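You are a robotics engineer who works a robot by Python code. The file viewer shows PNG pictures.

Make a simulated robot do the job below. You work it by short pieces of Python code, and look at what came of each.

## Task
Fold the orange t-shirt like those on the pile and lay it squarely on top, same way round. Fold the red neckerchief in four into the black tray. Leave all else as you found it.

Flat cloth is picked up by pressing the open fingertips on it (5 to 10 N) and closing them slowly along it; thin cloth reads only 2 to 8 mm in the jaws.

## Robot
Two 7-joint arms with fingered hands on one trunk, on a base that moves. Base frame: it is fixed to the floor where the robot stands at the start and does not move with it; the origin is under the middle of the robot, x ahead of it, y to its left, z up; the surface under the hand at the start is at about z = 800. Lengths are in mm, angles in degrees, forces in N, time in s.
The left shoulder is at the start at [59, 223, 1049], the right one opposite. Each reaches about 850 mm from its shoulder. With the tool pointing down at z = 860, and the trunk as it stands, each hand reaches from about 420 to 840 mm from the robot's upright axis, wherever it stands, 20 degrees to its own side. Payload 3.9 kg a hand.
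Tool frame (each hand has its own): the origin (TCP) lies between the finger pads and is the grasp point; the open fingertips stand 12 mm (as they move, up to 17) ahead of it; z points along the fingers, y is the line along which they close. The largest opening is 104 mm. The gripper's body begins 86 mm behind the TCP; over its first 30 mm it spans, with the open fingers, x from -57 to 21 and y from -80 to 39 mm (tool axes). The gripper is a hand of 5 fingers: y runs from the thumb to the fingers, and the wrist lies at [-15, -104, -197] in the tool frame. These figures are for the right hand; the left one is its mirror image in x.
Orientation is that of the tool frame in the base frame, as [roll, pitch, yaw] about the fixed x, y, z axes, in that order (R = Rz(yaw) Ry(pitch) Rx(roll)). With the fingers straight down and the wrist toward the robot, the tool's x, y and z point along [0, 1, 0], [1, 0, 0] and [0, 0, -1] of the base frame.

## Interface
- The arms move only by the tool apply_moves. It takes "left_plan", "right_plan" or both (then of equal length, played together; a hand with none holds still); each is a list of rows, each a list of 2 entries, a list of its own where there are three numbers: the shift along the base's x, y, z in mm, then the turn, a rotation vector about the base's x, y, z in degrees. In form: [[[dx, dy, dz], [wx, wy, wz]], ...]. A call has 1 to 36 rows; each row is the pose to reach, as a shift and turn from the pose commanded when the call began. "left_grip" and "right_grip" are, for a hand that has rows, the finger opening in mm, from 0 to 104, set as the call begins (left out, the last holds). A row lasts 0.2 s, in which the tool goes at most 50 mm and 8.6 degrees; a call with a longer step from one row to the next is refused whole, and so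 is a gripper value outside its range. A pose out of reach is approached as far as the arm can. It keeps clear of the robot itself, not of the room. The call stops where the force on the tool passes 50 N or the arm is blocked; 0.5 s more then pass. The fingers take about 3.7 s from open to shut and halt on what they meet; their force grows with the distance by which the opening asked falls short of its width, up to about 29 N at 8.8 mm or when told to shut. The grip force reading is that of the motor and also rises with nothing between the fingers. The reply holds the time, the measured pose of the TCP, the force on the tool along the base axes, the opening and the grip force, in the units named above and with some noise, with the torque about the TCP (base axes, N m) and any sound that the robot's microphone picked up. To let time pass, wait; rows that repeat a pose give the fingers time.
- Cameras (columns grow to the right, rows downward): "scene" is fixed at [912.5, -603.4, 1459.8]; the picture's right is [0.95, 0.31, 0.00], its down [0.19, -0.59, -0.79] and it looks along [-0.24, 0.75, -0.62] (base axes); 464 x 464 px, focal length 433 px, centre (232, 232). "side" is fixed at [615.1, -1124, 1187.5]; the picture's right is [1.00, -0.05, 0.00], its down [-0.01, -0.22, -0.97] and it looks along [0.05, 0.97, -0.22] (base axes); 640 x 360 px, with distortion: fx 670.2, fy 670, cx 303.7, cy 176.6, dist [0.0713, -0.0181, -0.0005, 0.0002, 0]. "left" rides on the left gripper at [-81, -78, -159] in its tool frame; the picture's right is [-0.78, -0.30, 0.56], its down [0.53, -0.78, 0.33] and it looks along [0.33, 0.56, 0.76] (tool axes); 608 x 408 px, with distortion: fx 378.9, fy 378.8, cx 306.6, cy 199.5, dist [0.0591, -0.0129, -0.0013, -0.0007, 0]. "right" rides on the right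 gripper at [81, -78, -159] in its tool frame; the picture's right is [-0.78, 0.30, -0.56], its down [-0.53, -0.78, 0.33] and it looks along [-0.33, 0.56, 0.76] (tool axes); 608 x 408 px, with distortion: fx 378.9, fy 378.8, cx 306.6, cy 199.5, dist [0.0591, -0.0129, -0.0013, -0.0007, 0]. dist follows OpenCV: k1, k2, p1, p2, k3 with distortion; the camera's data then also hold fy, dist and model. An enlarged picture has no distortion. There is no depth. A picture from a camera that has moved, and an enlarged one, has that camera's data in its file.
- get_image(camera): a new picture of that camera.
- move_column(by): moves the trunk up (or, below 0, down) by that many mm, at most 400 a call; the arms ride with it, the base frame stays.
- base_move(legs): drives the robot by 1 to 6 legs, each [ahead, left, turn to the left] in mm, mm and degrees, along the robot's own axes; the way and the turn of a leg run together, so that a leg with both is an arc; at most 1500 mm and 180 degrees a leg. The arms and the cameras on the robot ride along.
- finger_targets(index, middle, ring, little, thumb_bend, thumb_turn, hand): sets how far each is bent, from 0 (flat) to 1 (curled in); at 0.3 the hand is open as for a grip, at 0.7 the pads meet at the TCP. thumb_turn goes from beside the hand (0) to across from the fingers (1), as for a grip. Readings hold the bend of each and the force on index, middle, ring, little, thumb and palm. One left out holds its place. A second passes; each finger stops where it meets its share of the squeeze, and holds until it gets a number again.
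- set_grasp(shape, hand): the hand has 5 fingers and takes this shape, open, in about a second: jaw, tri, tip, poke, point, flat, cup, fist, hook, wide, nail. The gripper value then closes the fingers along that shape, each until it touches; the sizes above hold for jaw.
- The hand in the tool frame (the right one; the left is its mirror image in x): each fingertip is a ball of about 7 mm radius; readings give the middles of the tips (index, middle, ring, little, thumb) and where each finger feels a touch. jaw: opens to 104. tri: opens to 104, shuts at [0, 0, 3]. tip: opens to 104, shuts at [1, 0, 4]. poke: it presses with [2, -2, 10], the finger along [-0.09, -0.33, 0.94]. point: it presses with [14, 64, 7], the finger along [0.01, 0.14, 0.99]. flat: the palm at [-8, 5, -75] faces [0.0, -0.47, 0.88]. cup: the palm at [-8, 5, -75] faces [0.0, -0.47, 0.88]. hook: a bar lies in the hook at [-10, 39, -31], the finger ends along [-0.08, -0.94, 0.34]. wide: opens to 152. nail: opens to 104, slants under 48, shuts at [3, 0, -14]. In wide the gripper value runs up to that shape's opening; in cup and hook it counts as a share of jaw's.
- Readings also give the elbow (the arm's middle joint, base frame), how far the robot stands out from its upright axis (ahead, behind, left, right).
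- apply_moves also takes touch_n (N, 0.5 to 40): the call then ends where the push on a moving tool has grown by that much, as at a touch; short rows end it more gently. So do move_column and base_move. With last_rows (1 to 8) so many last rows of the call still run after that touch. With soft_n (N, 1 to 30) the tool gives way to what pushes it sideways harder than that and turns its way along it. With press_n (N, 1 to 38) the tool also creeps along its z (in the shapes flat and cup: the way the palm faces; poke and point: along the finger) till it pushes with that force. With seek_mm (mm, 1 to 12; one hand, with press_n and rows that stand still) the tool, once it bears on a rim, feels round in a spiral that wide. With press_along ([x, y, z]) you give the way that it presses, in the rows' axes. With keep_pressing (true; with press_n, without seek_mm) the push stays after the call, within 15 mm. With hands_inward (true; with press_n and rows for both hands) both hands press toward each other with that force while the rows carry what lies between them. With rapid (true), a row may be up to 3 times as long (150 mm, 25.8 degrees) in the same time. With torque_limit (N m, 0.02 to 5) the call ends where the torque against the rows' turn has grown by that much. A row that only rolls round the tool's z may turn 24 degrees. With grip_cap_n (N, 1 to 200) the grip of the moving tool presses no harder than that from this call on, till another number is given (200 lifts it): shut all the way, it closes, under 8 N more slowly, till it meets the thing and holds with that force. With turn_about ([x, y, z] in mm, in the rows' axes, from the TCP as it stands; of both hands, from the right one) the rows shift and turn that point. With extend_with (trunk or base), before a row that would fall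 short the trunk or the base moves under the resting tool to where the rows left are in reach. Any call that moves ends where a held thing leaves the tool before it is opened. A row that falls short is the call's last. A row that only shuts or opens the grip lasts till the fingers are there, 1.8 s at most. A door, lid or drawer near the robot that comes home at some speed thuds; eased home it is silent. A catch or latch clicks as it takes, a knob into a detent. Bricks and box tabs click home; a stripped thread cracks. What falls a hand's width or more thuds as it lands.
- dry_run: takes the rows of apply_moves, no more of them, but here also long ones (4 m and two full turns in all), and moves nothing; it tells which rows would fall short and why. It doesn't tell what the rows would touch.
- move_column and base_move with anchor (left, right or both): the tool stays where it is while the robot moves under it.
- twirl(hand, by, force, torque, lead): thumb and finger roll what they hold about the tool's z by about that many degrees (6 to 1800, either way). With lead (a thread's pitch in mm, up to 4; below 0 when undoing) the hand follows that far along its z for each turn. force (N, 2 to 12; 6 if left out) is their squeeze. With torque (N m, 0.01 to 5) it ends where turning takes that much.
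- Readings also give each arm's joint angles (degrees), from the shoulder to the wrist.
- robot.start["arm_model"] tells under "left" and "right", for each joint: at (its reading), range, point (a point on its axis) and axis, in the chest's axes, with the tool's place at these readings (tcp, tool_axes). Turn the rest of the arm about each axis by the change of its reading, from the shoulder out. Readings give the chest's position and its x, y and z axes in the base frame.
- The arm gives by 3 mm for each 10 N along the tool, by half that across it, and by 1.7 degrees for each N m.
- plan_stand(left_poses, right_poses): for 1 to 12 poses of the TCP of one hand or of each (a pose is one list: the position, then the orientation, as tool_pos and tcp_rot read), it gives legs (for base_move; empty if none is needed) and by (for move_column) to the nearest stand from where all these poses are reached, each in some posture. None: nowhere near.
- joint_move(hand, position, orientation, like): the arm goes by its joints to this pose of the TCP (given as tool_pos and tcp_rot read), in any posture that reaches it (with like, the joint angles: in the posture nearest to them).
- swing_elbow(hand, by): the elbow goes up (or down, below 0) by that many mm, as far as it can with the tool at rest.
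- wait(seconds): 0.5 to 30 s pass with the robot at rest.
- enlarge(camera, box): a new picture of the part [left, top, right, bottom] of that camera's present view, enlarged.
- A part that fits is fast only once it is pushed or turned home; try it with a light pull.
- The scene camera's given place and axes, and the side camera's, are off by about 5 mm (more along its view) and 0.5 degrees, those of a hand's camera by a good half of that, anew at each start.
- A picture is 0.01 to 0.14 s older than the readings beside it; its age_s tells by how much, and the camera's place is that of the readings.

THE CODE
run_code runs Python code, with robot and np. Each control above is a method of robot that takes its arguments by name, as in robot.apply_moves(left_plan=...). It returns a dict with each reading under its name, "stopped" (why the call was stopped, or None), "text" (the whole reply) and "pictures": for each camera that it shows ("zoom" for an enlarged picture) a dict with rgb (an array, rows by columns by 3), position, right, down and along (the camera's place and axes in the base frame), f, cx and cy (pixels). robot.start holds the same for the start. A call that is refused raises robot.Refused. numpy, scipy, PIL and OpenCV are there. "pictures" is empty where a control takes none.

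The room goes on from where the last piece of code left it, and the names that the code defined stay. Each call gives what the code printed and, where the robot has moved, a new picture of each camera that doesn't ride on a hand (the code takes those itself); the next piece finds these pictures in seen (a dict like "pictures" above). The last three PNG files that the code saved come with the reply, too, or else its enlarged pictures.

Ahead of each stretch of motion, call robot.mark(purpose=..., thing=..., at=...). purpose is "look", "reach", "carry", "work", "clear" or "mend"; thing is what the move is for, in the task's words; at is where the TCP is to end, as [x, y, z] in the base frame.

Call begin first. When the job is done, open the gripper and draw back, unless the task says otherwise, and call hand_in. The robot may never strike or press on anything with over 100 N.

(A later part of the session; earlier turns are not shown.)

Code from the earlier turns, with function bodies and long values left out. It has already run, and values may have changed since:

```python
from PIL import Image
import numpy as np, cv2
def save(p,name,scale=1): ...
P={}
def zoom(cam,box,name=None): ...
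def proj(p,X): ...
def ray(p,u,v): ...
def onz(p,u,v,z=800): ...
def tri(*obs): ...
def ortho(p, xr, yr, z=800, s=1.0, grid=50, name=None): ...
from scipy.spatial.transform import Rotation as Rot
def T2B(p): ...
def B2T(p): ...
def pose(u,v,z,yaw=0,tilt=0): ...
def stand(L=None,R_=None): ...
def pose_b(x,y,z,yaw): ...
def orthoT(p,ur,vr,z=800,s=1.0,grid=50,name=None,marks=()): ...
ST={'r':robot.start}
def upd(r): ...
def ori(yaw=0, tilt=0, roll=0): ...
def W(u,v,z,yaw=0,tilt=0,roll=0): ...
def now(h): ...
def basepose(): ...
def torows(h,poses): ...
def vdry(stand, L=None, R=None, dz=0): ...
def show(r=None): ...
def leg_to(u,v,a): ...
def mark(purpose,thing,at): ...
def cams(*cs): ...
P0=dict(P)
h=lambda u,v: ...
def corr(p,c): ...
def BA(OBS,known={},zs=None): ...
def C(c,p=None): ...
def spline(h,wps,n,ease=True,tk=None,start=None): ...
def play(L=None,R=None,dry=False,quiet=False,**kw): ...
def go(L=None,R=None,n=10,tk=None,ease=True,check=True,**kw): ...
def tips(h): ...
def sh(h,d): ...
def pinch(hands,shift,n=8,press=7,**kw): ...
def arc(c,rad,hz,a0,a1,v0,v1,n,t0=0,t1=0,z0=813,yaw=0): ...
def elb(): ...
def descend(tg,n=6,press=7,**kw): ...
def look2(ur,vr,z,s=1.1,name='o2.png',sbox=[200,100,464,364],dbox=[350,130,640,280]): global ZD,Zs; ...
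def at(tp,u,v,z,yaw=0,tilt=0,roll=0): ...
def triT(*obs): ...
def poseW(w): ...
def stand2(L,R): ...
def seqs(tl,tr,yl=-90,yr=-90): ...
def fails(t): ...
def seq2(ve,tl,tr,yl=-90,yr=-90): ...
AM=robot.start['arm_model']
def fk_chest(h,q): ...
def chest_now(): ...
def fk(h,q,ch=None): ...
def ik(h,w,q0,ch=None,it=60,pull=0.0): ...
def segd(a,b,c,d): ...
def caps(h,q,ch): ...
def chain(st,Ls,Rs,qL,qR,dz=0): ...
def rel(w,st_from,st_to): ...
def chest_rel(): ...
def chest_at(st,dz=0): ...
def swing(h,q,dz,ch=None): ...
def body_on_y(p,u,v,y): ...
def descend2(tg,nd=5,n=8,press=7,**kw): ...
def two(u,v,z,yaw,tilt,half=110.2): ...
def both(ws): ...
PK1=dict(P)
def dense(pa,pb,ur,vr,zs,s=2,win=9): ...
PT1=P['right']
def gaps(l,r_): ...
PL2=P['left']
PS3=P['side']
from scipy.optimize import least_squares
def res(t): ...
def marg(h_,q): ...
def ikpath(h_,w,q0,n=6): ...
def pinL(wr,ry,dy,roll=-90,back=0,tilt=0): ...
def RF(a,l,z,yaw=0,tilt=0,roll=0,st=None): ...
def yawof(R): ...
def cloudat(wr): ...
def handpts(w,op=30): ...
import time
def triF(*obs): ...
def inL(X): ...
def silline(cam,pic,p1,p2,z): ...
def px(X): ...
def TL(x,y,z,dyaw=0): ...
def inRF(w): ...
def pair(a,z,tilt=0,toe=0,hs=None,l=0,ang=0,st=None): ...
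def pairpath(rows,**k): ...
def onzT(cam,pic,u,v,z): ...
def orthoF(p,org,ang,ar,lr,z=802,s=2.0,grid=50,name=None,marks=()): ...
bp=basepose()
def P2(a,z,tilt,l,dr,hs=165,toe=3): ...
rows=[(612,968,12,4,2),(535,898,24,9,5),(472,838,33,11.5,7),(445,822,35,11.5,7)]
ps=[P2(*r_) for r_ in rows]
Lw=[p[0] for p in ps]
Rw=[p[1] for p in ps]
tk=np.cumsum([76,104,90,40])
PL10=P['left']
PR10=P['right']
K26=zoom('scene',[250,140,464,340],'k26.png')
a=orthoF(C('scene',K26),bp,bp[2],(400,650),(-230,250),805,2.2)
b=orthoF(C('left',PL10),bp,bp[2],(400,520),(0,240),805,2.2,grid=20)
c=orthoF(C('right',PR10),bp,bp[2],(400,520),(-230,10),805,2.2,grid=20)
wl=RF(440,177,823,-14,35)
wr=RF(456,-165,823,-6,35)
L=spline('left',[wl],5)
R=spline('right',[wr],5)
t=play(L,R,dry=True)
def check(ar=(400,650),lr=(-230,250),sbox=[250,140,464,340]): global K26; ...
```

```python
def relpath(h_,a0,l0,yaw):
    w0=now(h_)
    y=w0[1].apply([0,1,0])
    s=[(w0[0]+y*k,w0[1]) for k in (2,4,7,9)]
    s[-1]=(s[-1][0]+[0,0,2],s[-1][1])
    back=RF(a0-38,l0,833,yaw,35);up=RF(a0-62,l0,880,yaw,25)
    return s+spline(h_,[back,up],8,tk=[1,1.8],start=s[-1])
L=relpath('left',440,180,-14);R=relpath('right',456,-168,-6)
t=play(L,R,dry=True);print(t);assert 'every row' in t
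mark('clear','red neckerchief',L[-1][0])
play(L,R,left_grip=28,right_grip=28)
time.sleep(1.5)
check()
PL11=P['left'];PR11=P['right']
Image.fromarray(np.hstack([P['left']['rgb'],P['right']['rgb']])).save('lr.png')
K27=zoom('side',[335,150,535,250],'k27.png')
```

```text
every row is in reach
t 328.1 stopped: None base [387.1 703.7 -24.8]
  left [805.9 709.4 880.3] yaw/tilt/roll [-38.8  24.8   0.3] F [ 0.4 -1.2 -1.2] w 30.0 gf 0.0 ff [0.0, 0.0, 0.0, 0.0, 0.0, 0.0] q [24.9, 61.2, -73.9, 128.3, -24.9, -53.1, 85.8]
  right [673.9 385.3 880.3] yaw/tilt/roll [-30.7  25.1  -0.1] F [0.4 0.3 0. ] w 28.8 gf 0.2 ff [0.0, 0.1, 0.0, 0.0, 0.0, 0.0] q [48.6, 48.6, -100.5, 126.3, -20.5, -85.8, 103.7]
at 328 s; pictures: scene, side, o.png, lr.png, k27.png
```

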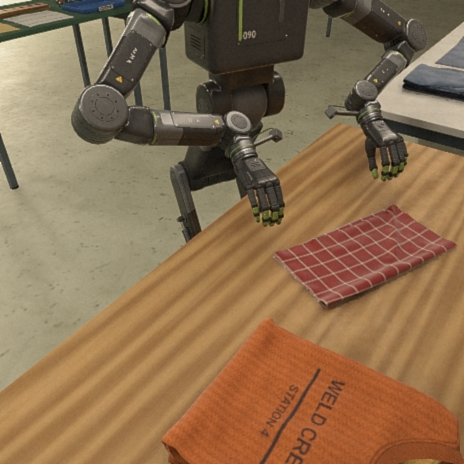

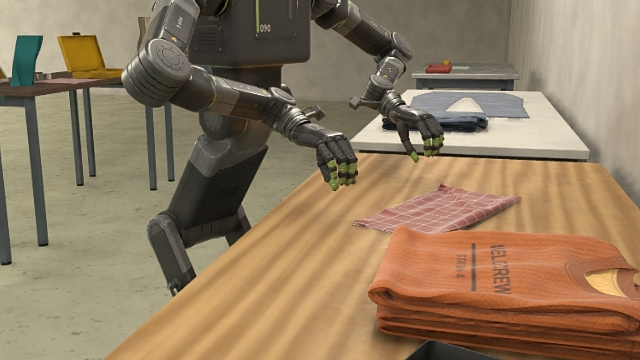

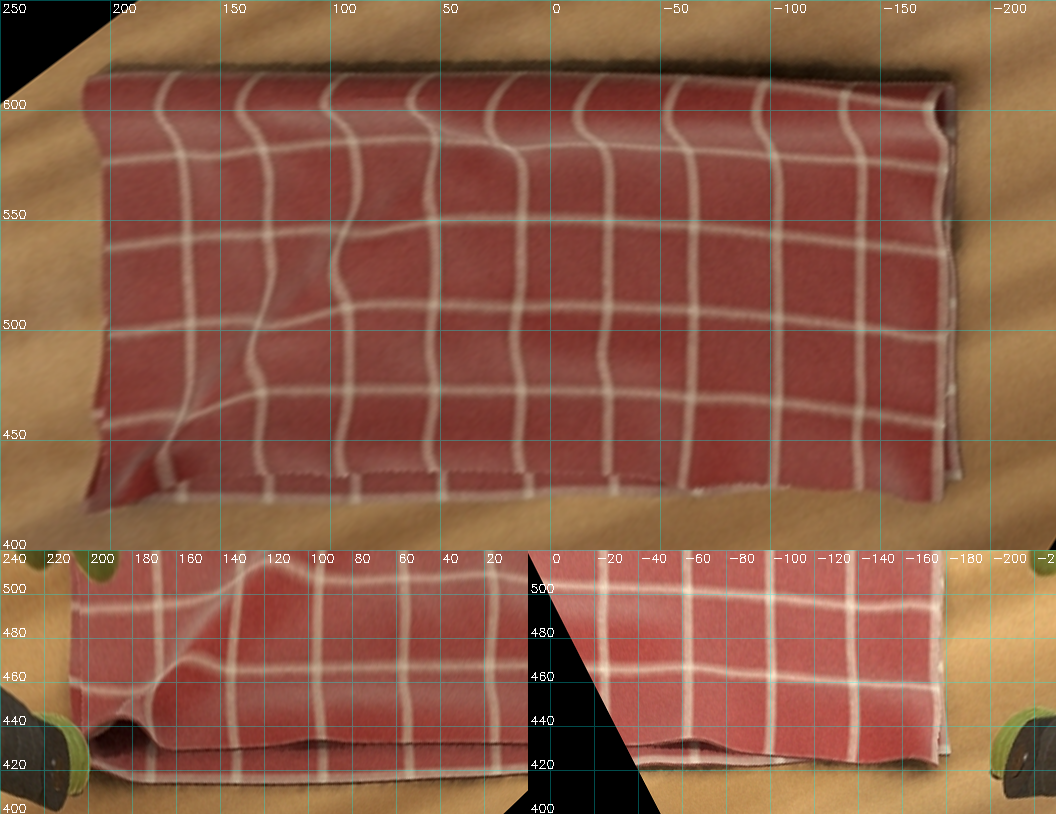

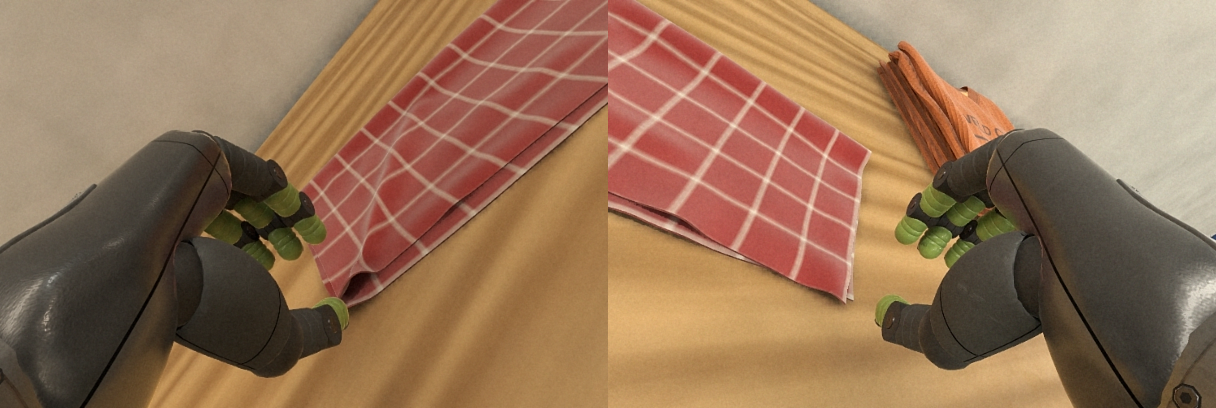

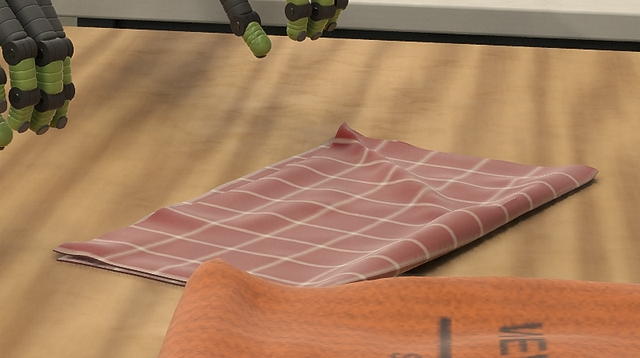

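```python
bp1=tuple(bp)
def SF(s_,l,z,yaw=0,tilt=0): return RF(s_,l,z,yaw,tilt,st=bp1)
ST2=(455,200,36)
for sL,sR,tL,tR in [(452,598,10,30),(452,598,15,30),(452,598,20,25),(452,598,10,40),(452,598,20,35),(452,598,5,25)]:
    wl=SF(sL,12,814,90-tL);wr=SF(sR,12,814,90+tR)
    Ls=[SF(sL,12,z,90-tL) for z in (900,814,950,1100)];Rs=[SF(sR,12,z,90+tR) for z in (900,814,950,1100)]
    cl_=wl[0]+wl[1].apply([-81,-78,-159]);cr_=wr[0]+wr[1].apply([81,-78,-159])
    print(tL,tR,'cam dist',round(np.linalg.norm(cl_-cr_)),vdry(ST2,Ls,Rs)[:400])
    chain(ST2,Ls[1:2],Rs[1:2],ST['r']['left_joint angles'],ST['r']['right_joint angles'])
```

```text
10 30 cam dist 52 every row is in reach
L [ 38  16 -67  90   5 -87  82] 0 [ 453.  570. 1014.] R [  77   23 -117   65  115  -22  -33] 0 [ 901.  116. 1179.] gap 8
15 30 cam dist 58 every row is in reach
L [ 39  18 -69  92   7 -83  79] 0 [ 448.  580. 1019.] R [  77   23 -117   65  115  -22  -33] 0 [ 901.  116. 1179.] gap 14
20 25 cam dist 56 every row is in reach
L [ 40  20 -70  93   9 -80  76] 0 [ 444.  589. 1024.] R [  80   21 -124   68  111  -16  -20] 0 [ 902.  123. 1195.] gap 12
10 40 cam dist 71 every row is in reach
L [ 38  16 -67  90   5 -87  82] 0 [ 453.  570. 1014.] R [  83   16 -133   59  -20   24  106] 0 [ 895.  150. 1206.] gap 27
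20 35 cam dist 76 every row is in reach
L [ 40  20 -70  93   9 -80  76] 0 [ 444.  589. 1024.] R [  69   24 -101   62  106  -32  -40] 0 [ 893.  102. 1146.] gap 31
5 25 cam dist 38 every row is in reach
L [ 38  14 -66  89   3 -90  85] 0 [ 459.  561. 1010.] R [  80   21 -124   68  111  -16  -20] 0 [ 902.  123. 1195.] gap -6
at 328 s; pictures: scene, side
```

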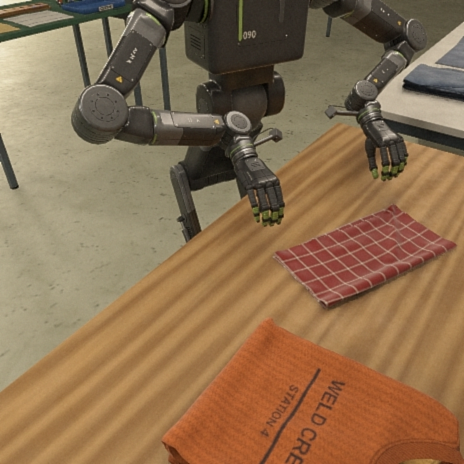

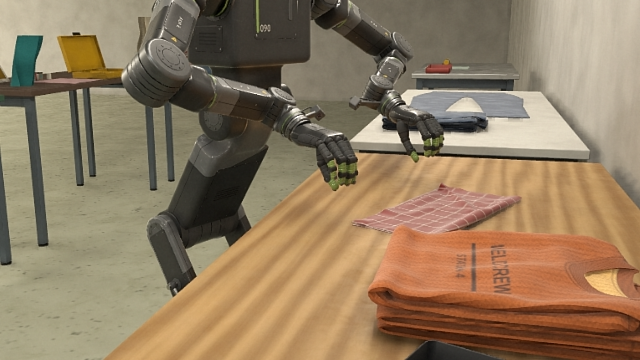

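```python
def stand_rel(a,l,dh=0):
    p=SF(a,l,0)[0];return (p[0],p[1],bp1[2]+dh)
def chain2(st,Ls,Rs,n=5,qs=None,show_=True):
    ch=chest_at(st,0);qL,qR=qs or (ST['r']['left_joint angles'],ST['r']['right_joint angles'])
    out=[]
    for i in range(1,len(Ls)):
        l=spline('left',[Ls[i]],n,ease=False,start=Ls[i-1]);r_=spline('right',[Rs[i]],n,ease=False,start=Rs[i-1])
        gm=999;q6=[999,999]
        for a,b in zip(l,r_):
            qL,el=ik('left',a,qL,ch);qR,er=ik('right',b,qR,ch)
            gm=min(gm,min(segd(a_,b_,c,e)-r1-r2 for a_,b_,r1 in caps('left',qL,ch) for c,e,r2 in caps('right',qR,ch)))
            q6=[min(q6[0],abs(qL[5])),min(q6[1],abs(qR[5]))]
        if show_: print('  L',qL.round().astype(int),round(el),'R',qR.round().astype(int),round(er),'gap',round(gm),'min|q6|',np.round(q6))
    return qL,qR
def carried(w,st):
    b=basepose();Q=Rot.from_euler('z',st[2]-b[2],degrees=True)
    return (Q.apply(w[0]-[b[0],b[1],0])+[st[0],st[1],0],Q*w[1])
for fw,lat in ((70,0),(100,0)):
    st=stand_rel(fw,lat)
    for sl,sr in ((447,585),(585,447)):
        Ls=[carried(now('left'),st)]+[SF(sl,12,z,-90) for z in (880,814,950,1090)]
        Rs=[carried(now('right'),st)]+[SF(sr,12,z,90) for z in (880,814,950,1090)]
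        print(np.round(st),sl,sr,vdry(st,Ls[1:],Rs[1:])[:500]);chain2(st,Ls,Rs)
```

```text
[451. 674. -25.] 447 585 every row is in reach
  L [  92   24 -128  100  111  -19  -35] 0 R [  76   15 -102   61  120  -47  -61] 0 gap 48 min|q6| [19. 15.]
  L [  82   22 -127   92  110  -17  -41] 0 R [  69   11 -100   50  121  -46  -70] 0 gap 48 min|q6| [17. 46.]
  L [ 101   27 -125  106  114  -24  -32] 0 R [  84   18 -101   68  120  -50  -54] 0 gap 48 min|q6| [17. 46.]
  L [ 115   32 -115  110  125  -39  -31] 0 R [ 98  20 -98  72 124 -60 -47] 0 gap 48 min|q6| [26. 51.]
[451. 674. -25.] 585 447 every row is in reach
  L [ 74  18 -96  62 114 -50 -61] 0 R [ 104    9 -146   99   14    8   76] 0 gap 48 min|q6| [17.  8.]
  L [ 66  14 -95  52 115 -48 -70] 0 R [  92    9 -145   91   12    7   72] 0 gap 48 min|q6| [48.  7.]
  L [ 81  21 -96  69 115 -53 -54] 0 R [ 116    9 -147  105   17   12   80] 0 gap 48 min|q6| [49.  7.]
  L [ 94  23 -92  73 119 -63 -46] 0 R [ 138    9 -147  108   16   26   94] 0 gap 48 min|q6| [55. 14.]
[478. 662. -25.] 447 585 every row is in reach
  L [  92   26 -128  107   93  -18  -18] 0 R [  96    7 -141   71   -5   28   92] 0 gap 48 min|q6| [18.  2.]
  L [  83   23 -129   98   92  -14  -23] 0 R [  86    6 -140   61   -5   29   88] 0 gap 48 min|q6| [14. 28.]
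  L [ 100   30 -124  113  100  -24  -19] 0 R [ 106    9 -142   77   -4   31   97] 0 gap 48 min|q6| [15. 28.]
  L [ 113   35 -111  116  117  -40  -21] 0 R [ 123   10 -141   81   -1   41  105] 0 gap 48 min|q6| [27. 32.]
[478. 662. -25.] 585 447 every row is in reach
  L [  79   21 -106   72  119  -41  -57] 0 R [ 105   10 -146  105   47    3   43] 0 gap 48 min|q6| [17.  3.]
  L [  71   18 -105   63  120  -40  -65] 0 R [  93   10 -145   97   44    2   39] 0 gap 48 min|q6| [40.  2.]
  L [  87   24 -106   79  120  -45  -51] 0 R [ 117    9 -147  111   32    7   66] 0 gap 48 min|q6| [40.  2.]
  L [ 101   26 -101   82  125  -56  -44] 0 R [ 141    9 -147  115   22   22   90] 0 gap 48 min|q6| [47.  9.]
at 328 s; pictures: scene, side
```

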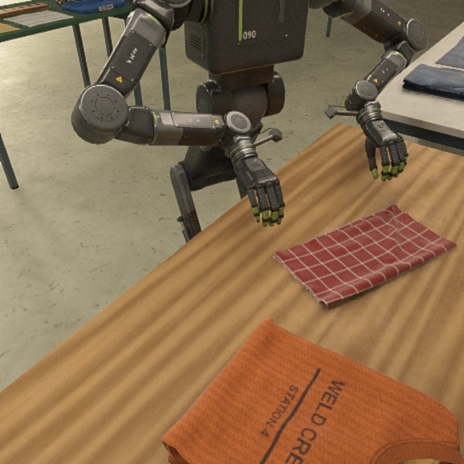

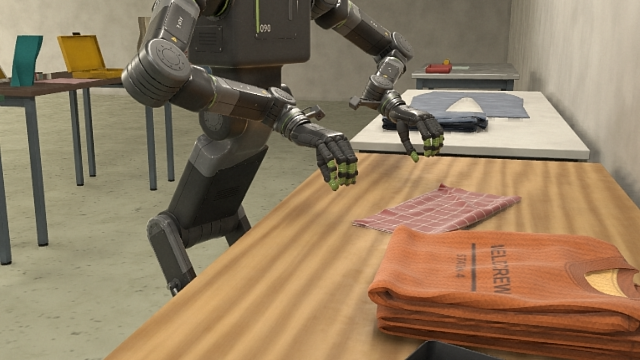

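```python
ims=[]
for c,p in (('right',PT1),('right',PK1['right']),('right',P0['right']),('left',PL2)):
    print(c,B2T(p['position']).round())
    ims.append(np.asarray(p['rgb']))
Image.fromarray(np.vstack([np.hstack(ims[:2]),np.hstack(ims[2:])])).save('t.png')
print(ST['r']['text'][-1500:])
```

```text
right [ 715.   45. 1006.]
right [ 531.    8. 1095.]
right [ 482.  -11. 1091.]
left [ 668.  213. 1161.]
clock: 328.1
left_tool_pos: [978.1, 442.8, 880.3]
left_tcp_rot: [155.2, -0.3, 34.3]
left_wrist_force: [0.0, -1.3, -1.2]
left_wrist_torque: [0.01, -0.08, 0.08]
left_gripper_width: 30.0
left_grip_force: 0.0
left_shape: jaw
left_bend: [0.59, 0.59, 0.59, 0.59, 0.58, 1.0]
left_finger forces: [0.0, 0.0, 0.0, 0.0, 0.0, 0.0]
left_fingertips: [[-6.2, 20.5, 3.3], [11.2, 20.8, 4.4], [27.4, 22.2, -0.8], [42.7, 24.7, -11.4], [-0.4, -22.2, 2.5]]
left_joint angles: [24.9, 61.2, -73.9, 128.3, -24.9, -53.1, 85.8]
left_elbow: [980.0, 873.0, 1103.0]
right_tool_pos: [757.1, 171.4, 880.3]
right_tcp_rot: [154.9, 0.1, 42.3]
right_wrist_force: [0.5, 0.2, 0.0]
right_wrist_torque: [-0.03, 0.05, -0.05]
right_gripper_width: 28.8
right_grip_force: 0.2
right_shape: jaw
right_bend: [0.59, 0.59, 0.59, 0.6, 0.59, 1.0]
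right_finger forces: [0.0, 0.1, 0.0, 0.0, 0.0, 0.0]
right_fingertips: [[6.9, 22.1, 4.1], [-10.3, 21.1, 3.9], [-27.0, 21.3, -0.8], [-42.5, 22.5, -12.6], [-0.3, -22.3, 2.9]]
right_joint angles: [48.6, 48.6, -100.5, 126.3, -20.5, -85.8, 103.7]
right_elbow: [412.0, 98.0, 1104.0]
left joints allow a turn about the tool's z of: [80.0, -120.0]
right joints allow a turn about the tool's z of: [100.0, -100.0]
trunk travel left (down, up): [-373.0, 19.0]
robot x, y, heading: [575.9, 559.8, -41.8]
stands out: [430.0, 320.0, 570.0, 520.0]
chest position: [558.3, 578.5, 1259.0]
chest axes: [[0.7462, -0.6657, -0.0019], [0.6657, 0.7462, -0.0002], [0.0016, -0.0011, 1.0]]
at 328 s; pictures: t.png
```

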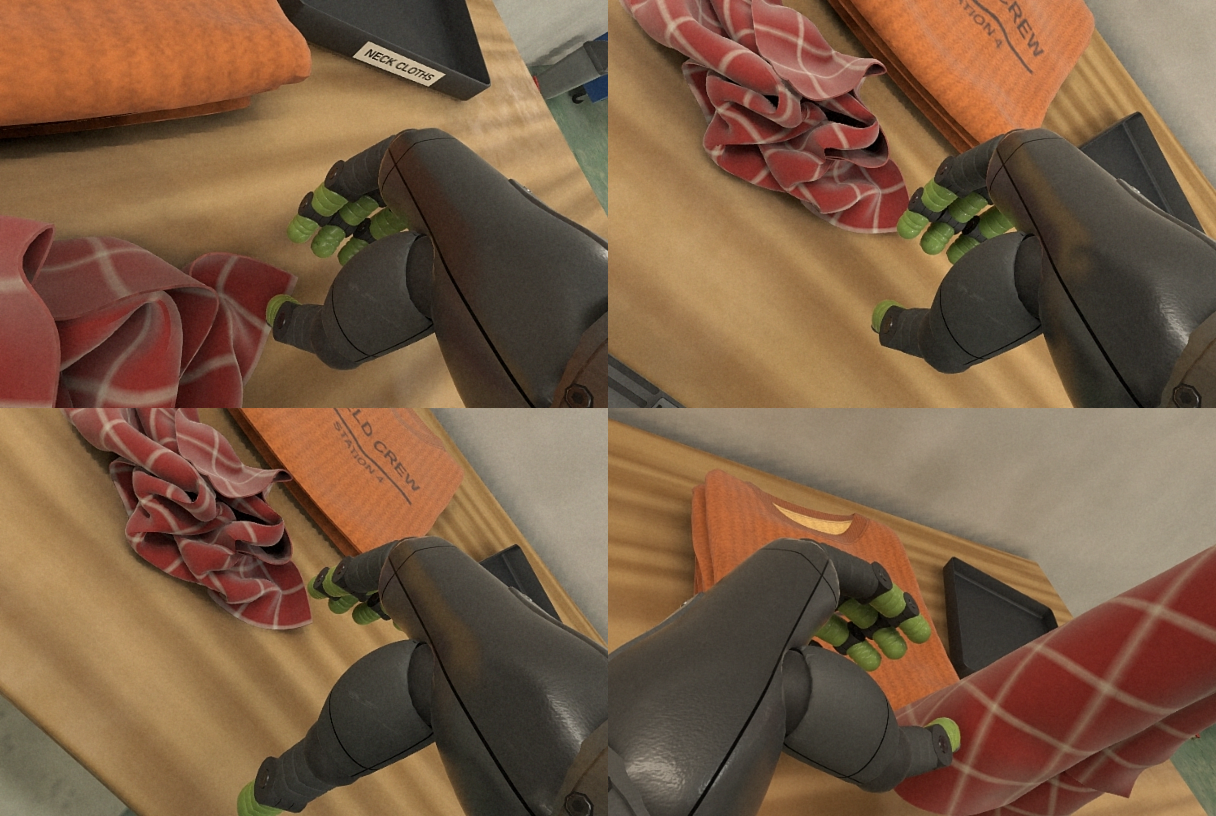

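```python
def traypts(x):
    u,v,a,d,w,z=x;Q=Rot.from_euler('z',a,degrees=True)
    c={}
    for n_,(i,j) in dict(fl=(1,1),fr=(1,-1),nl=(-1,1),nr=(-1,-1)).items():
        c[n_]=Q.apply([i*d/2,j*w/2,z])+[u,v,0];c[n_+'0']=Q.apply([i*d/2,j*w/2,800])+[u,v,0]
    return c
Z1=zoom('side',[395,320,515,360],'z1.png')
OBS=[('right',PT1,'nr',(490,85)),('right',PT1,'nr0',(463,100)),('right',PT1,('nl','nr'),(300,0)),('right',PT1,('nl0','nr0'),(310,42)),('right',PT1,('nr','fr'),(466,0)),
('right',PK1['right'],'fl',(532,112)),('right',PK1['right'],('fl','fr'),(594,228)),('right',PK1['right'],('fl','nl'),(474,150)),
('left',PL2,'fl',(347,149)),('left',PL2,'fr',(444,202)),('side',PS3,'fl',(429,340.5))]
def tres(x,OBS=OBS):
    c=traypts(x);r_=[]
    for cam,pic,n_,p in OBS:
        cp=C(cam,pic);o,d=ray(cp,*p);o=B2T(o);d=B2T(d)
        if isinstance(n_,str):
            e=c[n_]-o;r_+=list(e-d*(e@d))
        else:
            nn=np.cross(c[n_[1]]-c[n_[0]],d);r_.append((c[n_[0]]-o)@nn/np.linalg.norm(nn))
    return np.array(r_)
s=least_squares(tres,[950,-345,-21,275,275,840]);TR=s.x;print(TR.round(1),s.fun.round())
print({k:v.round().tolist() for k,v in traypts(TR).items() if len(k)==2})
```

```text
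[ 881.3 -268.1   -8.2  140.7  190.7  883. ] [ 17.  -6.  23.  13.  13. -23.  -1. -38. -13.  -4.  10. -20.  -8.   9. -52. -28. -31. -23.  -3. -18.  82.  22.  37.]
{'fl': [965.0, -184.0, 883.0], 'fr': [937.0, -373.0, 883.0], 'nl': [825.0, -164.0, 883.0], 'nr': [798.0, -353.0, 883.0]}
at 328 s; pictures: z1.png
```

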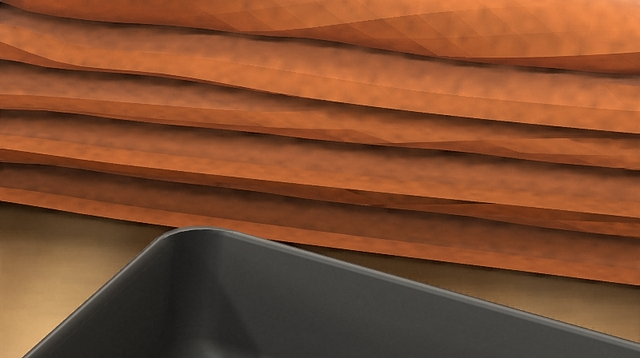

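```python
OBS=OBS[:-1]+[('side',Z1,('nl','nr'),(25,357)),('side',Z1,('nl','nr'),(140,255)),('side',Z1,('nl','fl'),(638,346)),('side',Z1,('nl','fl'),(260,238))]
s=least_squares(lambda x:tres(x,OBS),[950,-345,-21,275,275,840]);TR=s.x;print(TR.round(1),s.fun.round())
print({k:v.round().tolist() for k,v in traypts(TR).items() if len(k)==2})
save(PT1,'t.png',2)
```

```text
[ 957.4 -342.2  -20.6  256.8  258.   835.4] [-1. -1.  2. -2. -0. -0.  2. -0.  0. -0. -2.  1. -1.  1.  0.  2. -2.  1.  2. -3.  1.  1.  2.  1.]
{'fl': [1123.0, -267.0, 835.0], 'fr': [1032.0, -508.0, 835.0], 'nl': [883.0, -176.0, 835.0], 'nr': [792.0, -418.0, 835.0]}
at 328 s; pictures: t.png
```

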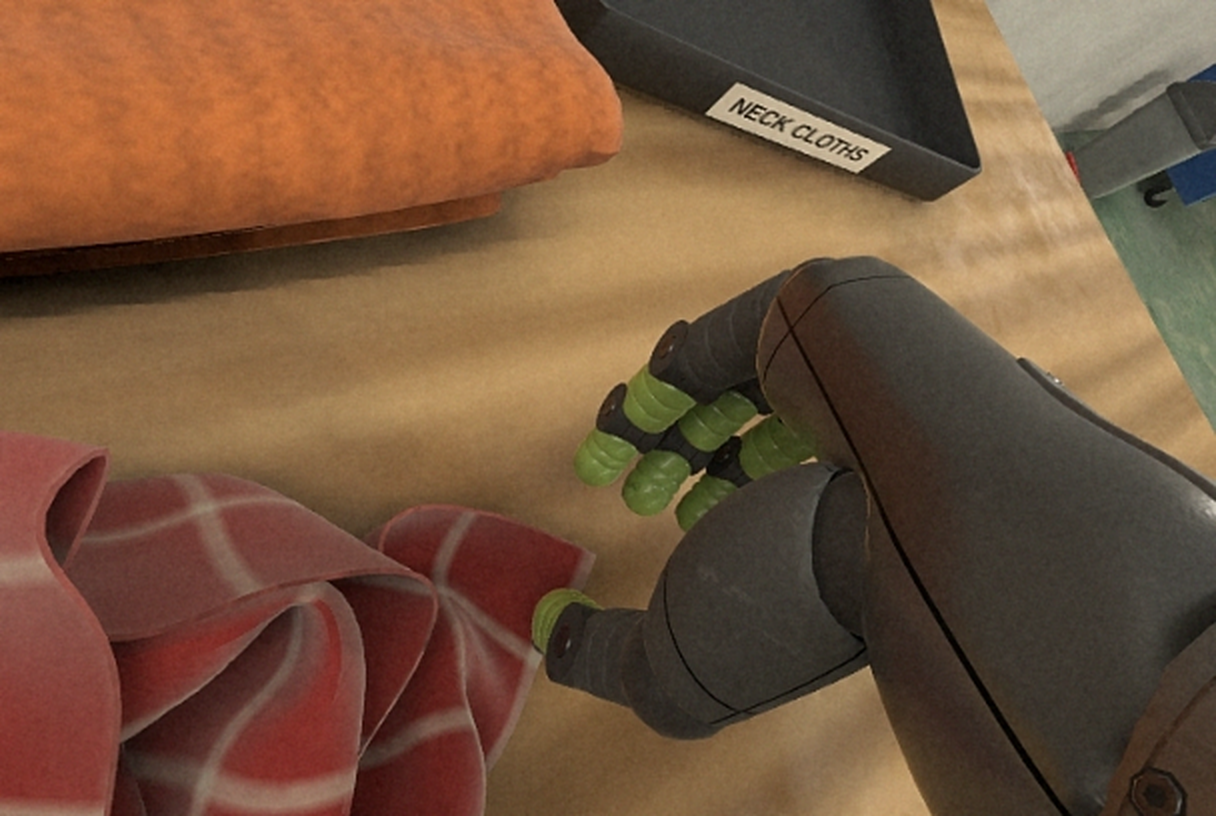

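```python
def TF(a,b,z,yaw=0,tilt=0,roll=0): return RF(a,b,z,yaw,tilt,roll,st=(TR[0],TR[1],TR[2]))
def nullscan(h_,w,st):
    ch=chest_at(st,0);rng=np.random.default_rng(0);S=[]
    rg=np.array(AM[h_]['range'])
    for i in range(60):
        q0=np.array([rng.uniform(0,120),rng.uniform(0,70),rng.uniform(-140,-40),rng.uniform(50,120),rng.uniform(-60,140),rng.uniform(-90,-10),rng.uniform(-80,100)])
        q,e=ik(h_,w,q0,ch)
        if e<1 and q[5]<0: S.append((round(fk(h_,q,ch)[2][3][2]),q.round().astype(int).tolist()))
    S.sort();return S[::max(1,len(S)//7)]
for fw in (45,70):
    st=stand_rel(fw,0)
    print(fw,'right near');[print('   ',x) for x in nullscan('right',SF(447,12,814,90),st)]
    print(fw,'left far');[print('   ',x) for x in nullscan('left',SF(585,12,814,-90),st)]
ST3=(482,-245,-20.6)
Ls=[TF(65,95,1090,-90),TF(65,95,1010,-90),TF(65,0,915,-90),TF(65,-80,822,-90,-12)]
Rs=[TF(-73,95,1090,90),TF(-73,95,1010,90),TF(-73,0,915,90),TF(-73,-80,822,90,12)]
print(vdry(ST3,Ls,Rs))
```

```text
45 right near
    (971, [25, 8, -35, 85, 51, -80, -56])
    (1039, [43, 23, -67, 85, 72, -58, -43])
    (1068, [50, 25, -78, 85, 78, -51, -41])
    (1092, [56, 25, -87, 85, 84, -45, -39])
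    (1134, [67, 25, -102, 85, 93, -35, -39])
    (1151, [70, 24, -108, 85, 98, -31, -40])
    (1162, [73, 23, -112, 85, 102, -29, -41])
45 left far
    (1053, [48, -4, -22, 39, 50, -77, -79])
    (1082, [55, 6, -58, 39, 84, -65, -74])
    (1094, [58, 7, -68, 39, 93, -61, -74])
    (1096, [59, 7, -69, 39, 95, -61, -74])
    (1110, [62, 8, -80, 39, 105, -57, -75])
    (1120, [65, 8, -88, 39, 113, -54, -76])
    (1126, [66, 8, -92, 39, 118, -53, -77])
    (1130, [67, 8, -95, 39, 121, -52, -77])
70 right near
    (962, [21, 9, -35, 91, 50, -80, -53])
    (1028, [39, 24, -65, 91, 68, -59, -40])
    (1061, [48, 27, -78, 91, 74, -51, -36])
    (1075, [52, 27, -83, 91, 76, -48, -35])
    (1113, [61, 27, -96, 91, 83, -39, -33])
    (1143, [68, 26, -106, 91, 89, -32, -32])
    (1164, [73, 24, -114, 91, 94, -26, -32])
    (1196, [80, 21, -124, 91, 104, -19, -35])
70 left far
    (1026, [41, -2, -23, 52, 49, -80, -74])
    (1067, [52, 11, -60, 52, 82, -64, -67])
    (1084, [56, 12, -70, 52, 91, -59, -66])
    (1092, [58, 13, -75, 52, 95, -57, -67])
    (1112, [63, 14, -86, 52, 106, -52, -68])
    (1120, [65, 14, -90, 52, 111, -50, -69])
    (1130, [67, 14, -96, 52, 116, -48, -70])
    (1134, [68, 14, -98, 52, 118, -47, -70])
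every row is in reach
at 328 s; pictures: scene, side
```

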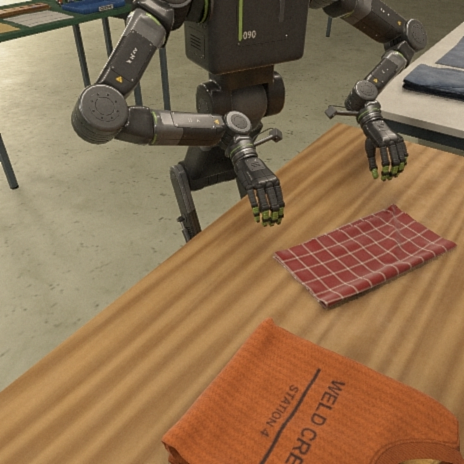

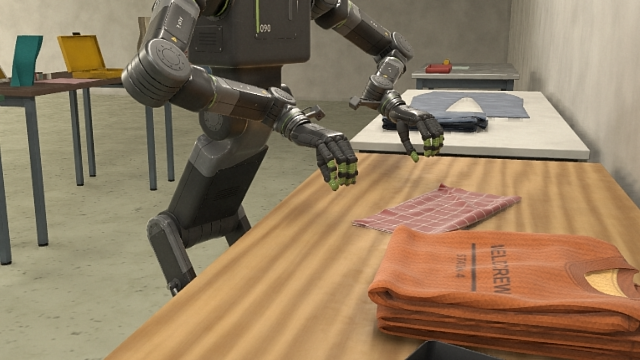

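```python
st=stand_rel(65,0)
Lw=[SF(515,110,895,-45,5),SF(580,22,872,-86,0),SF(588,11.5,838,-90,0)]
Rw=[SF(452,-110,895,35,3),SF(448,-2,872,85,0),SF(448,11.5,838,90,0)]
chain2(st,[carried(now('left'),st)]+Lw,[carried(now('right'),st)]+Rw)
mark('reach','middle line of the folded red neckerchief',Rw[-1][0])
upd(robot.base_move(legs=[leg_to(*st)]));show()
tk=[1,2.15,2.7]
L=spline('left',Lw,20,tk=tk);R=spline('right',Rw,20,tk=tk)
t=play(L,R,dry=True);print(t,gaps(L,R));assert 'every row' in t
play(L,R,left_grip=46,right_grip=46)
cams('left','right');PL12=P['left'];PR12=P['right']
Image.fromarray(np.hstack([P['left']['rgb'],P['right']['rgb']])).save('lr.png')
mk=[tuple(Rot.from_euler('z',-bp1[2],degrees=True).apply(t_-[bp1[0],bp1[1],0])[:2]) for h_ in ('left','right') for t_ in tips(h_)]
print(np.round(mk).tolist())
a=orthoF(C('left'),bp1,bp1[2],(400,650),(-100,130),804,2.6,grid=20,marks=mk);b=orthoF(C('right'),bp1,bp1[2],(400,650),(-100,130),804,2.6,grid=20,marks=mk)
Image.fromarray(np.hstack([a,b])).save('o.png')
```

```text
L [ 67  48 -94 108  48 -36  30] 0 R [  74   50 -108  123   27  -46   64] 0 gap 168 min|q6| [36. 46.]
  L [ 73  21 -96  65 112 -47 -56] 0 R [ 103   11 -147  100   30    5   62] 0 gap 45 min|q6| [29.  5.]
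  L [ 69  14 -94  53 115 -50 -68] 0 R [  97    8 -147   93   23    8   65] 0 gap 45 min|q6| [47.  6.]
t 329.7 stopped: None base [451.8 680.9 -24.5]
  left [867.5 680.4 879.8] yaw/tilt/roll [-38.7  24.7   0.3] F [ 0.1 -1.4 -1.1] w 30.0 gf 0.0 ff [0.0, 0.0, 0.1, 0.0, 0.1, 0.0] q [24.9, 61.0, -73.8, 128.2, -24.9, -53.1, 85.8]
  right [735.8 357.3 879.7] yaw/tilt/roll [-30.7  25.1  -0.1] F [-0.3  0.2  0.2] w 28.8 gf 0.0 ff [0.0, 0.0, 0.0, 0.0, 0.1, 0.0] q [48.6, 48.5, -100.4, 126.2, -20.5, -85.8, 103.7]
every row is in reach [167, 168, 170, 173, 175, 176, 176, 169, 142, 111, 82, 61, 49, 45, 45, 47, 48, 49, 50, 50]
t 334.8 stopped: None base [451.6 681.  -24.5]
  left [924.6 467.9 838.8] yaw/tilt/roll [-114.7    0.2   -0.2] F [-0.2 -0.8 -0.4] w 45.8 gf 0.0 ff [0.0, 0.0, 0.0, 0.1, 0.0, 0.1] q [66.7, 15.6, -89.6, 55.4, 109.5, -51.3, -65.1]
  right [797.1 527.1 838.7] yaw/tilt/roll [65.2  0.2  0.3] F [-0.2 -0.1 -0.4] w 44.6 gf 0.0 ff [0.1, 0.0, 0.0, 0.1, 0.0, 0.0] q [83.2, 22.2, -123.1, 94.1, 102.4, -20.2, -31.9]
[[580.0, -19.0], [598.0, -19.0], [615.0, -19.0], [630.0, -20.0], [587.0, 41.0], [440.0, 42.0], [457.0, 42.0], [473.0, 43.0], [489.0, 44.0], [446.0, -19.0]]
at 335 s; pictures: scene, side, lr.png, o.png
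```

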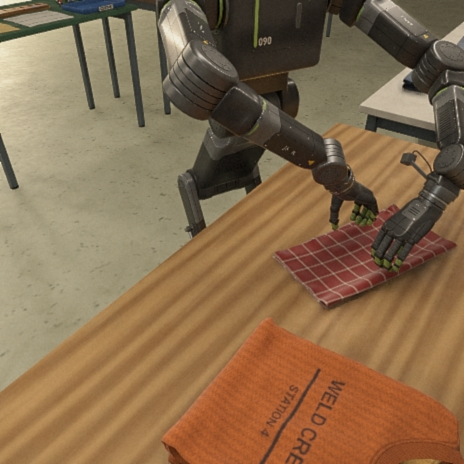

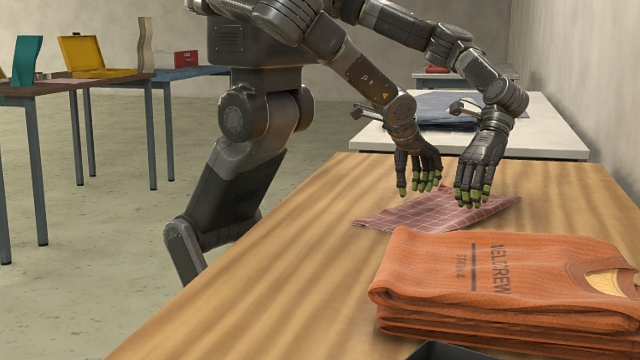

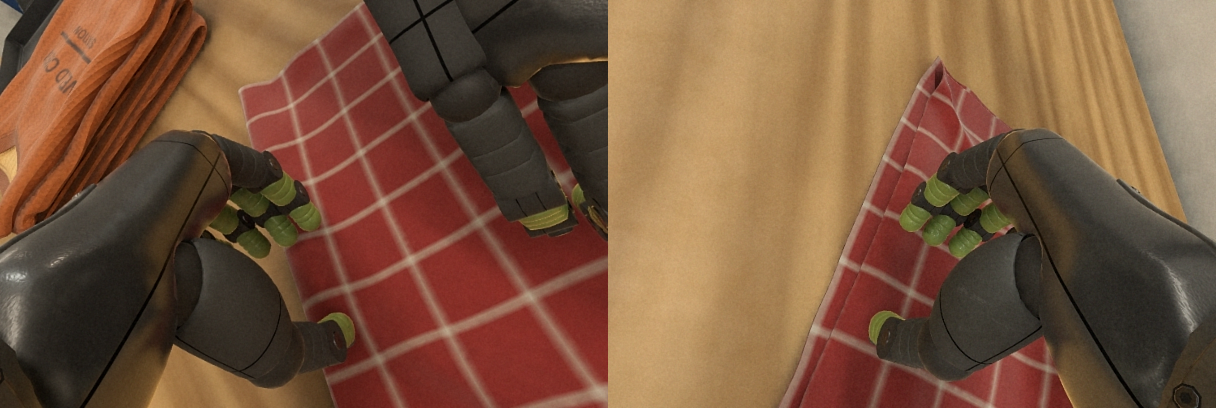

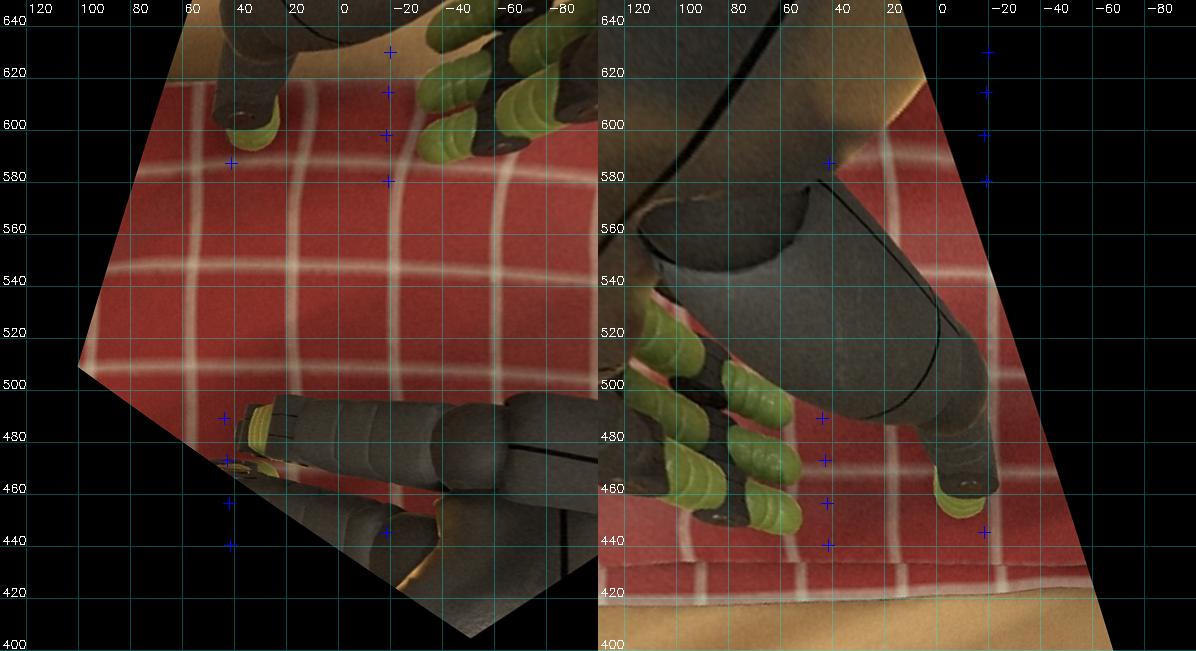

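```python
tg={'left':[SF(588,14.5,817,-90,0)],'right':[SF(450,14,816,90,0)]}
mark('reach','middle line of the folded red neckerchief',tg['right'][0][0])
descend2(tg,nd=3,n=7,press=7)
```

```text
t 336.8 stopped: None base [451.6 681.  -24.5]
  left [926.3 469.6 812.6] yaw/tilt/roll [-115.2   -0.     0. ] F [-1.8 -0.   8.1] w 44.6 gf 0.0 ff [0.0, 0.0, 0.0, 0.0, 0.1, 0.0] q [63.7, 13.0, -87.9, 49.1, 109.6, -51.8, -70.5]
  right [801.6 528.2 813.7] yaw/tilt/roll [65.2 -0.1 -0.2] F [-1.5 -0.6  8.7] w 43.9 gf 0.0 ff [0.0, 0.0, 0.1, 0.0, 0.1, 0.1] q [78.9, 20.8, -121.8, 89.5, 102.0, -20.4, -34.7]
at 337 s; pictures: scene, side
```

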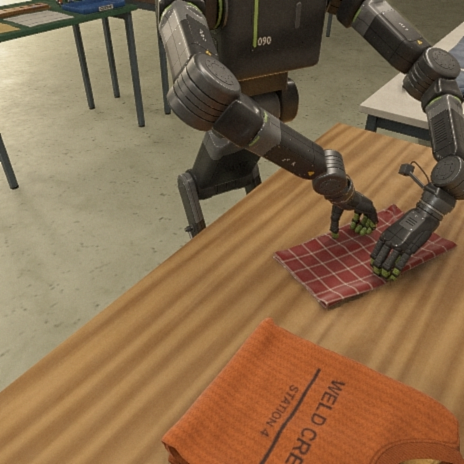

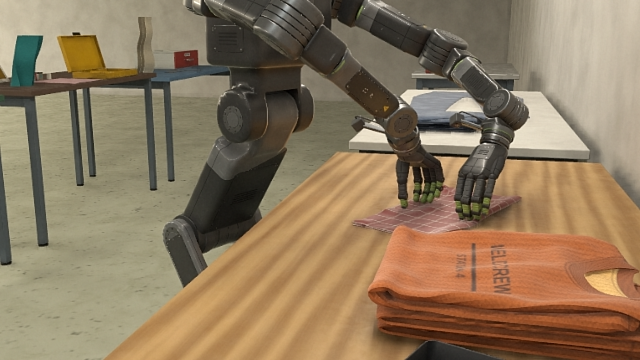

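```python
pinch(['left','right'],{'left':[0,0,0],'right':[0,0,0]},n=9,press=7)
cams('left','right');PL13=P['left'];PR13=P['right']
save(PR13,'r.png',2);save(PL13,'l.png',2)
K28=zoom('scene',[255,170,464,330],'k28.png')
```

```text
t 340.7 stopped: None base [451.6 681.  -24.5]
  left [926.6 469.6 813.1] yaw/tilt/roll [-115.1   -0.1   -0.1] F [-2.   1.8  8.8] w 0.0 gf 29.1 ff [0.0, 0.0, 0.1, 0.1, 0.0, 0.1] q [63.8, 13.1, -88.0, 49.4, 109.3, -51.8, -69.9]
  right [804.1 527.8 814.4] yaw/tilt/roll [65.2  0.2 -0.5] F [ 3.1 -1.   7.1] w 0.0 gf 29.2 ff [0.1, 0.0, 0.0, 0.0, 0.1, 0.1] q [78.8, 21.0, -121.6, 89.5, 101.8, -20.2, -34.9]
at 341 s; pictures: scene, side, r.png, l.png, k28.png
```

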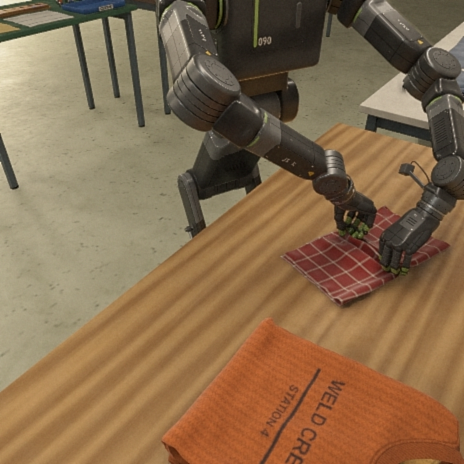

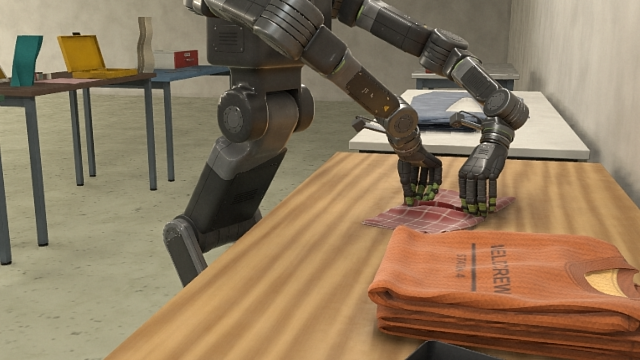

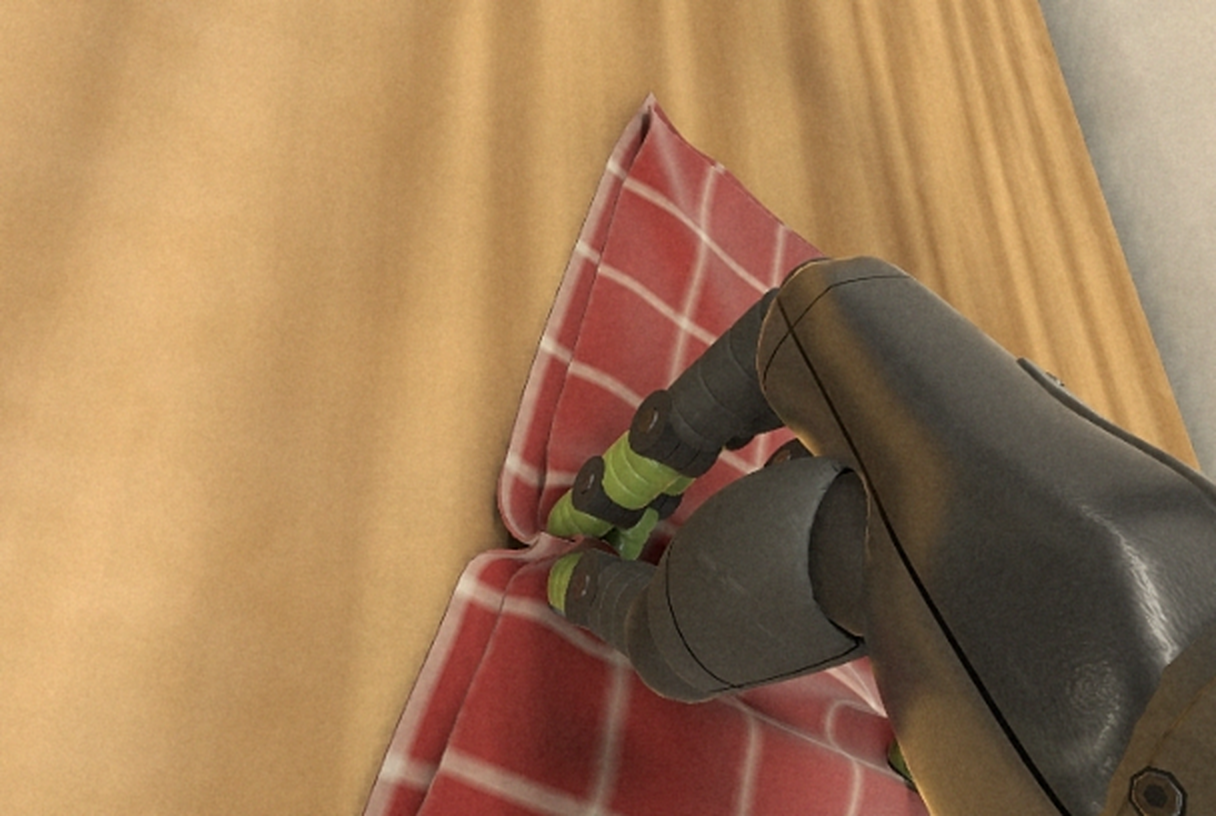

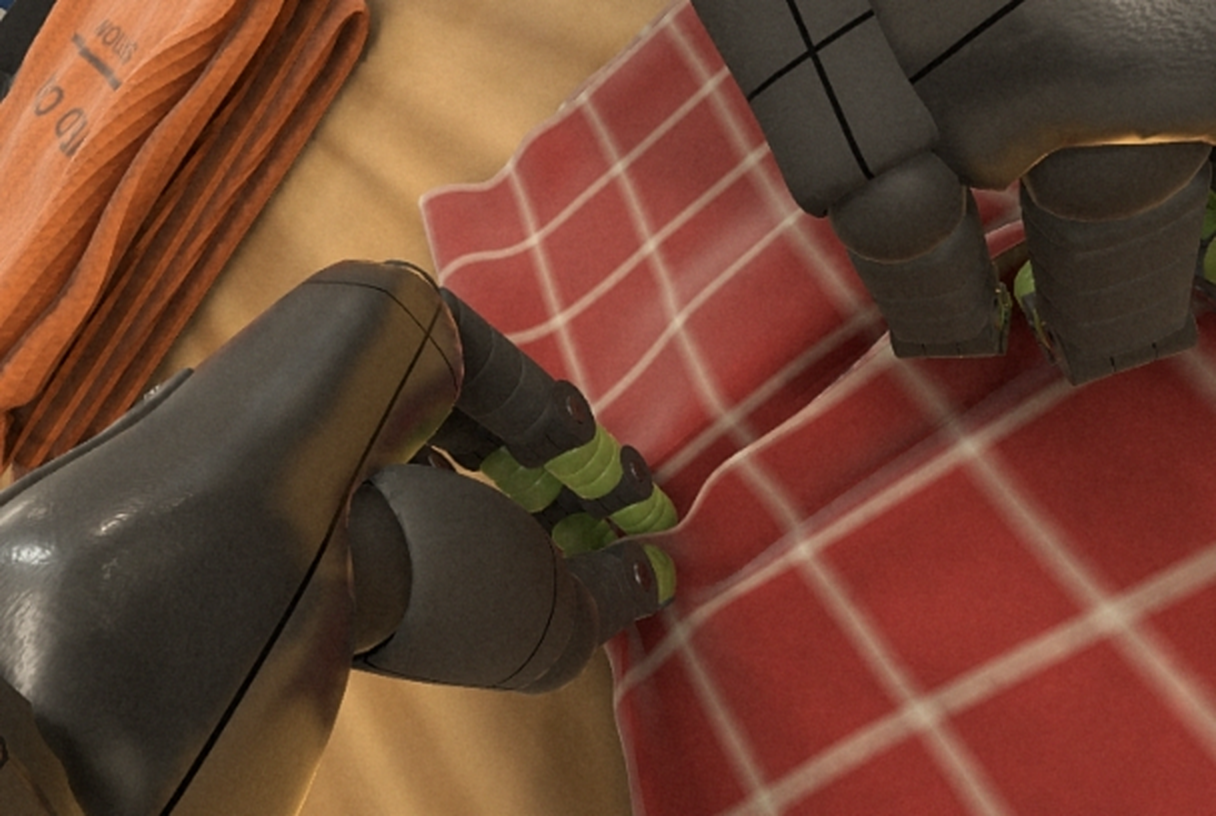

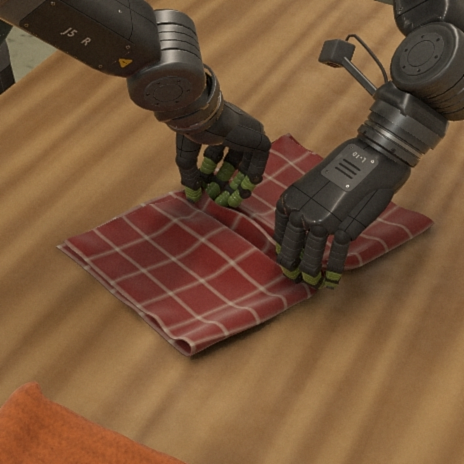

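```python
def inSF(X): return Rot.from_euler('z',-bp1[2],degrees=True).apply(X-[bp1[0],bp1[1],0]).round(1)
print(inSF(now('left')[0]),inSF(now('right')[0]))
mark('work','red neckerchief',SF(451,14,1085)[0])
go([SF(588.5,14.3,900,-90)],[SF(451,14.3,901,90)],n=8)
cams('left','right')
Image.fromarray(np.hstack([P['left']['rgb'],P['right']['rgb']])).save('lr.png')
K29=zoom('side',[345,140,525,240],'k29.png')
K30=zoom('scene',[265,150,464,330],'k30.png')
```

```text
[587.9  13.8 813.1] [452.4  15.2 814.4]
t 342.8 stopped: None base [451.6 681.  -24.5]
  left [927.  471.6 896.3] yaw/tilt/roll [-114.6   -0.     0.1] F [-3.   0.2 -0.3] w 0.0 gf 29.0 ff [0.0, 0.0, 0.1, 0.0, 0.0, 0.0] q [71.5, 19.8, -87.7, 64.4, 106.6, -54.7, -57.0]
  right [799.8 527.6 898.2] yaw/tilt/roll [65.3 -0.5  0. ] F [ 2.4 -0.8 -0.4] w 0.0 gf 29.3 ff [0.0, 0.1, 0.0, 0.0, 0.0, 0.0] q [91.1, 24.2, -121.2, 100.6, 102.3, -24.7, -26.2]
at 343 s; pictures: scene, side, lr.png, k29.png, k30.png
```

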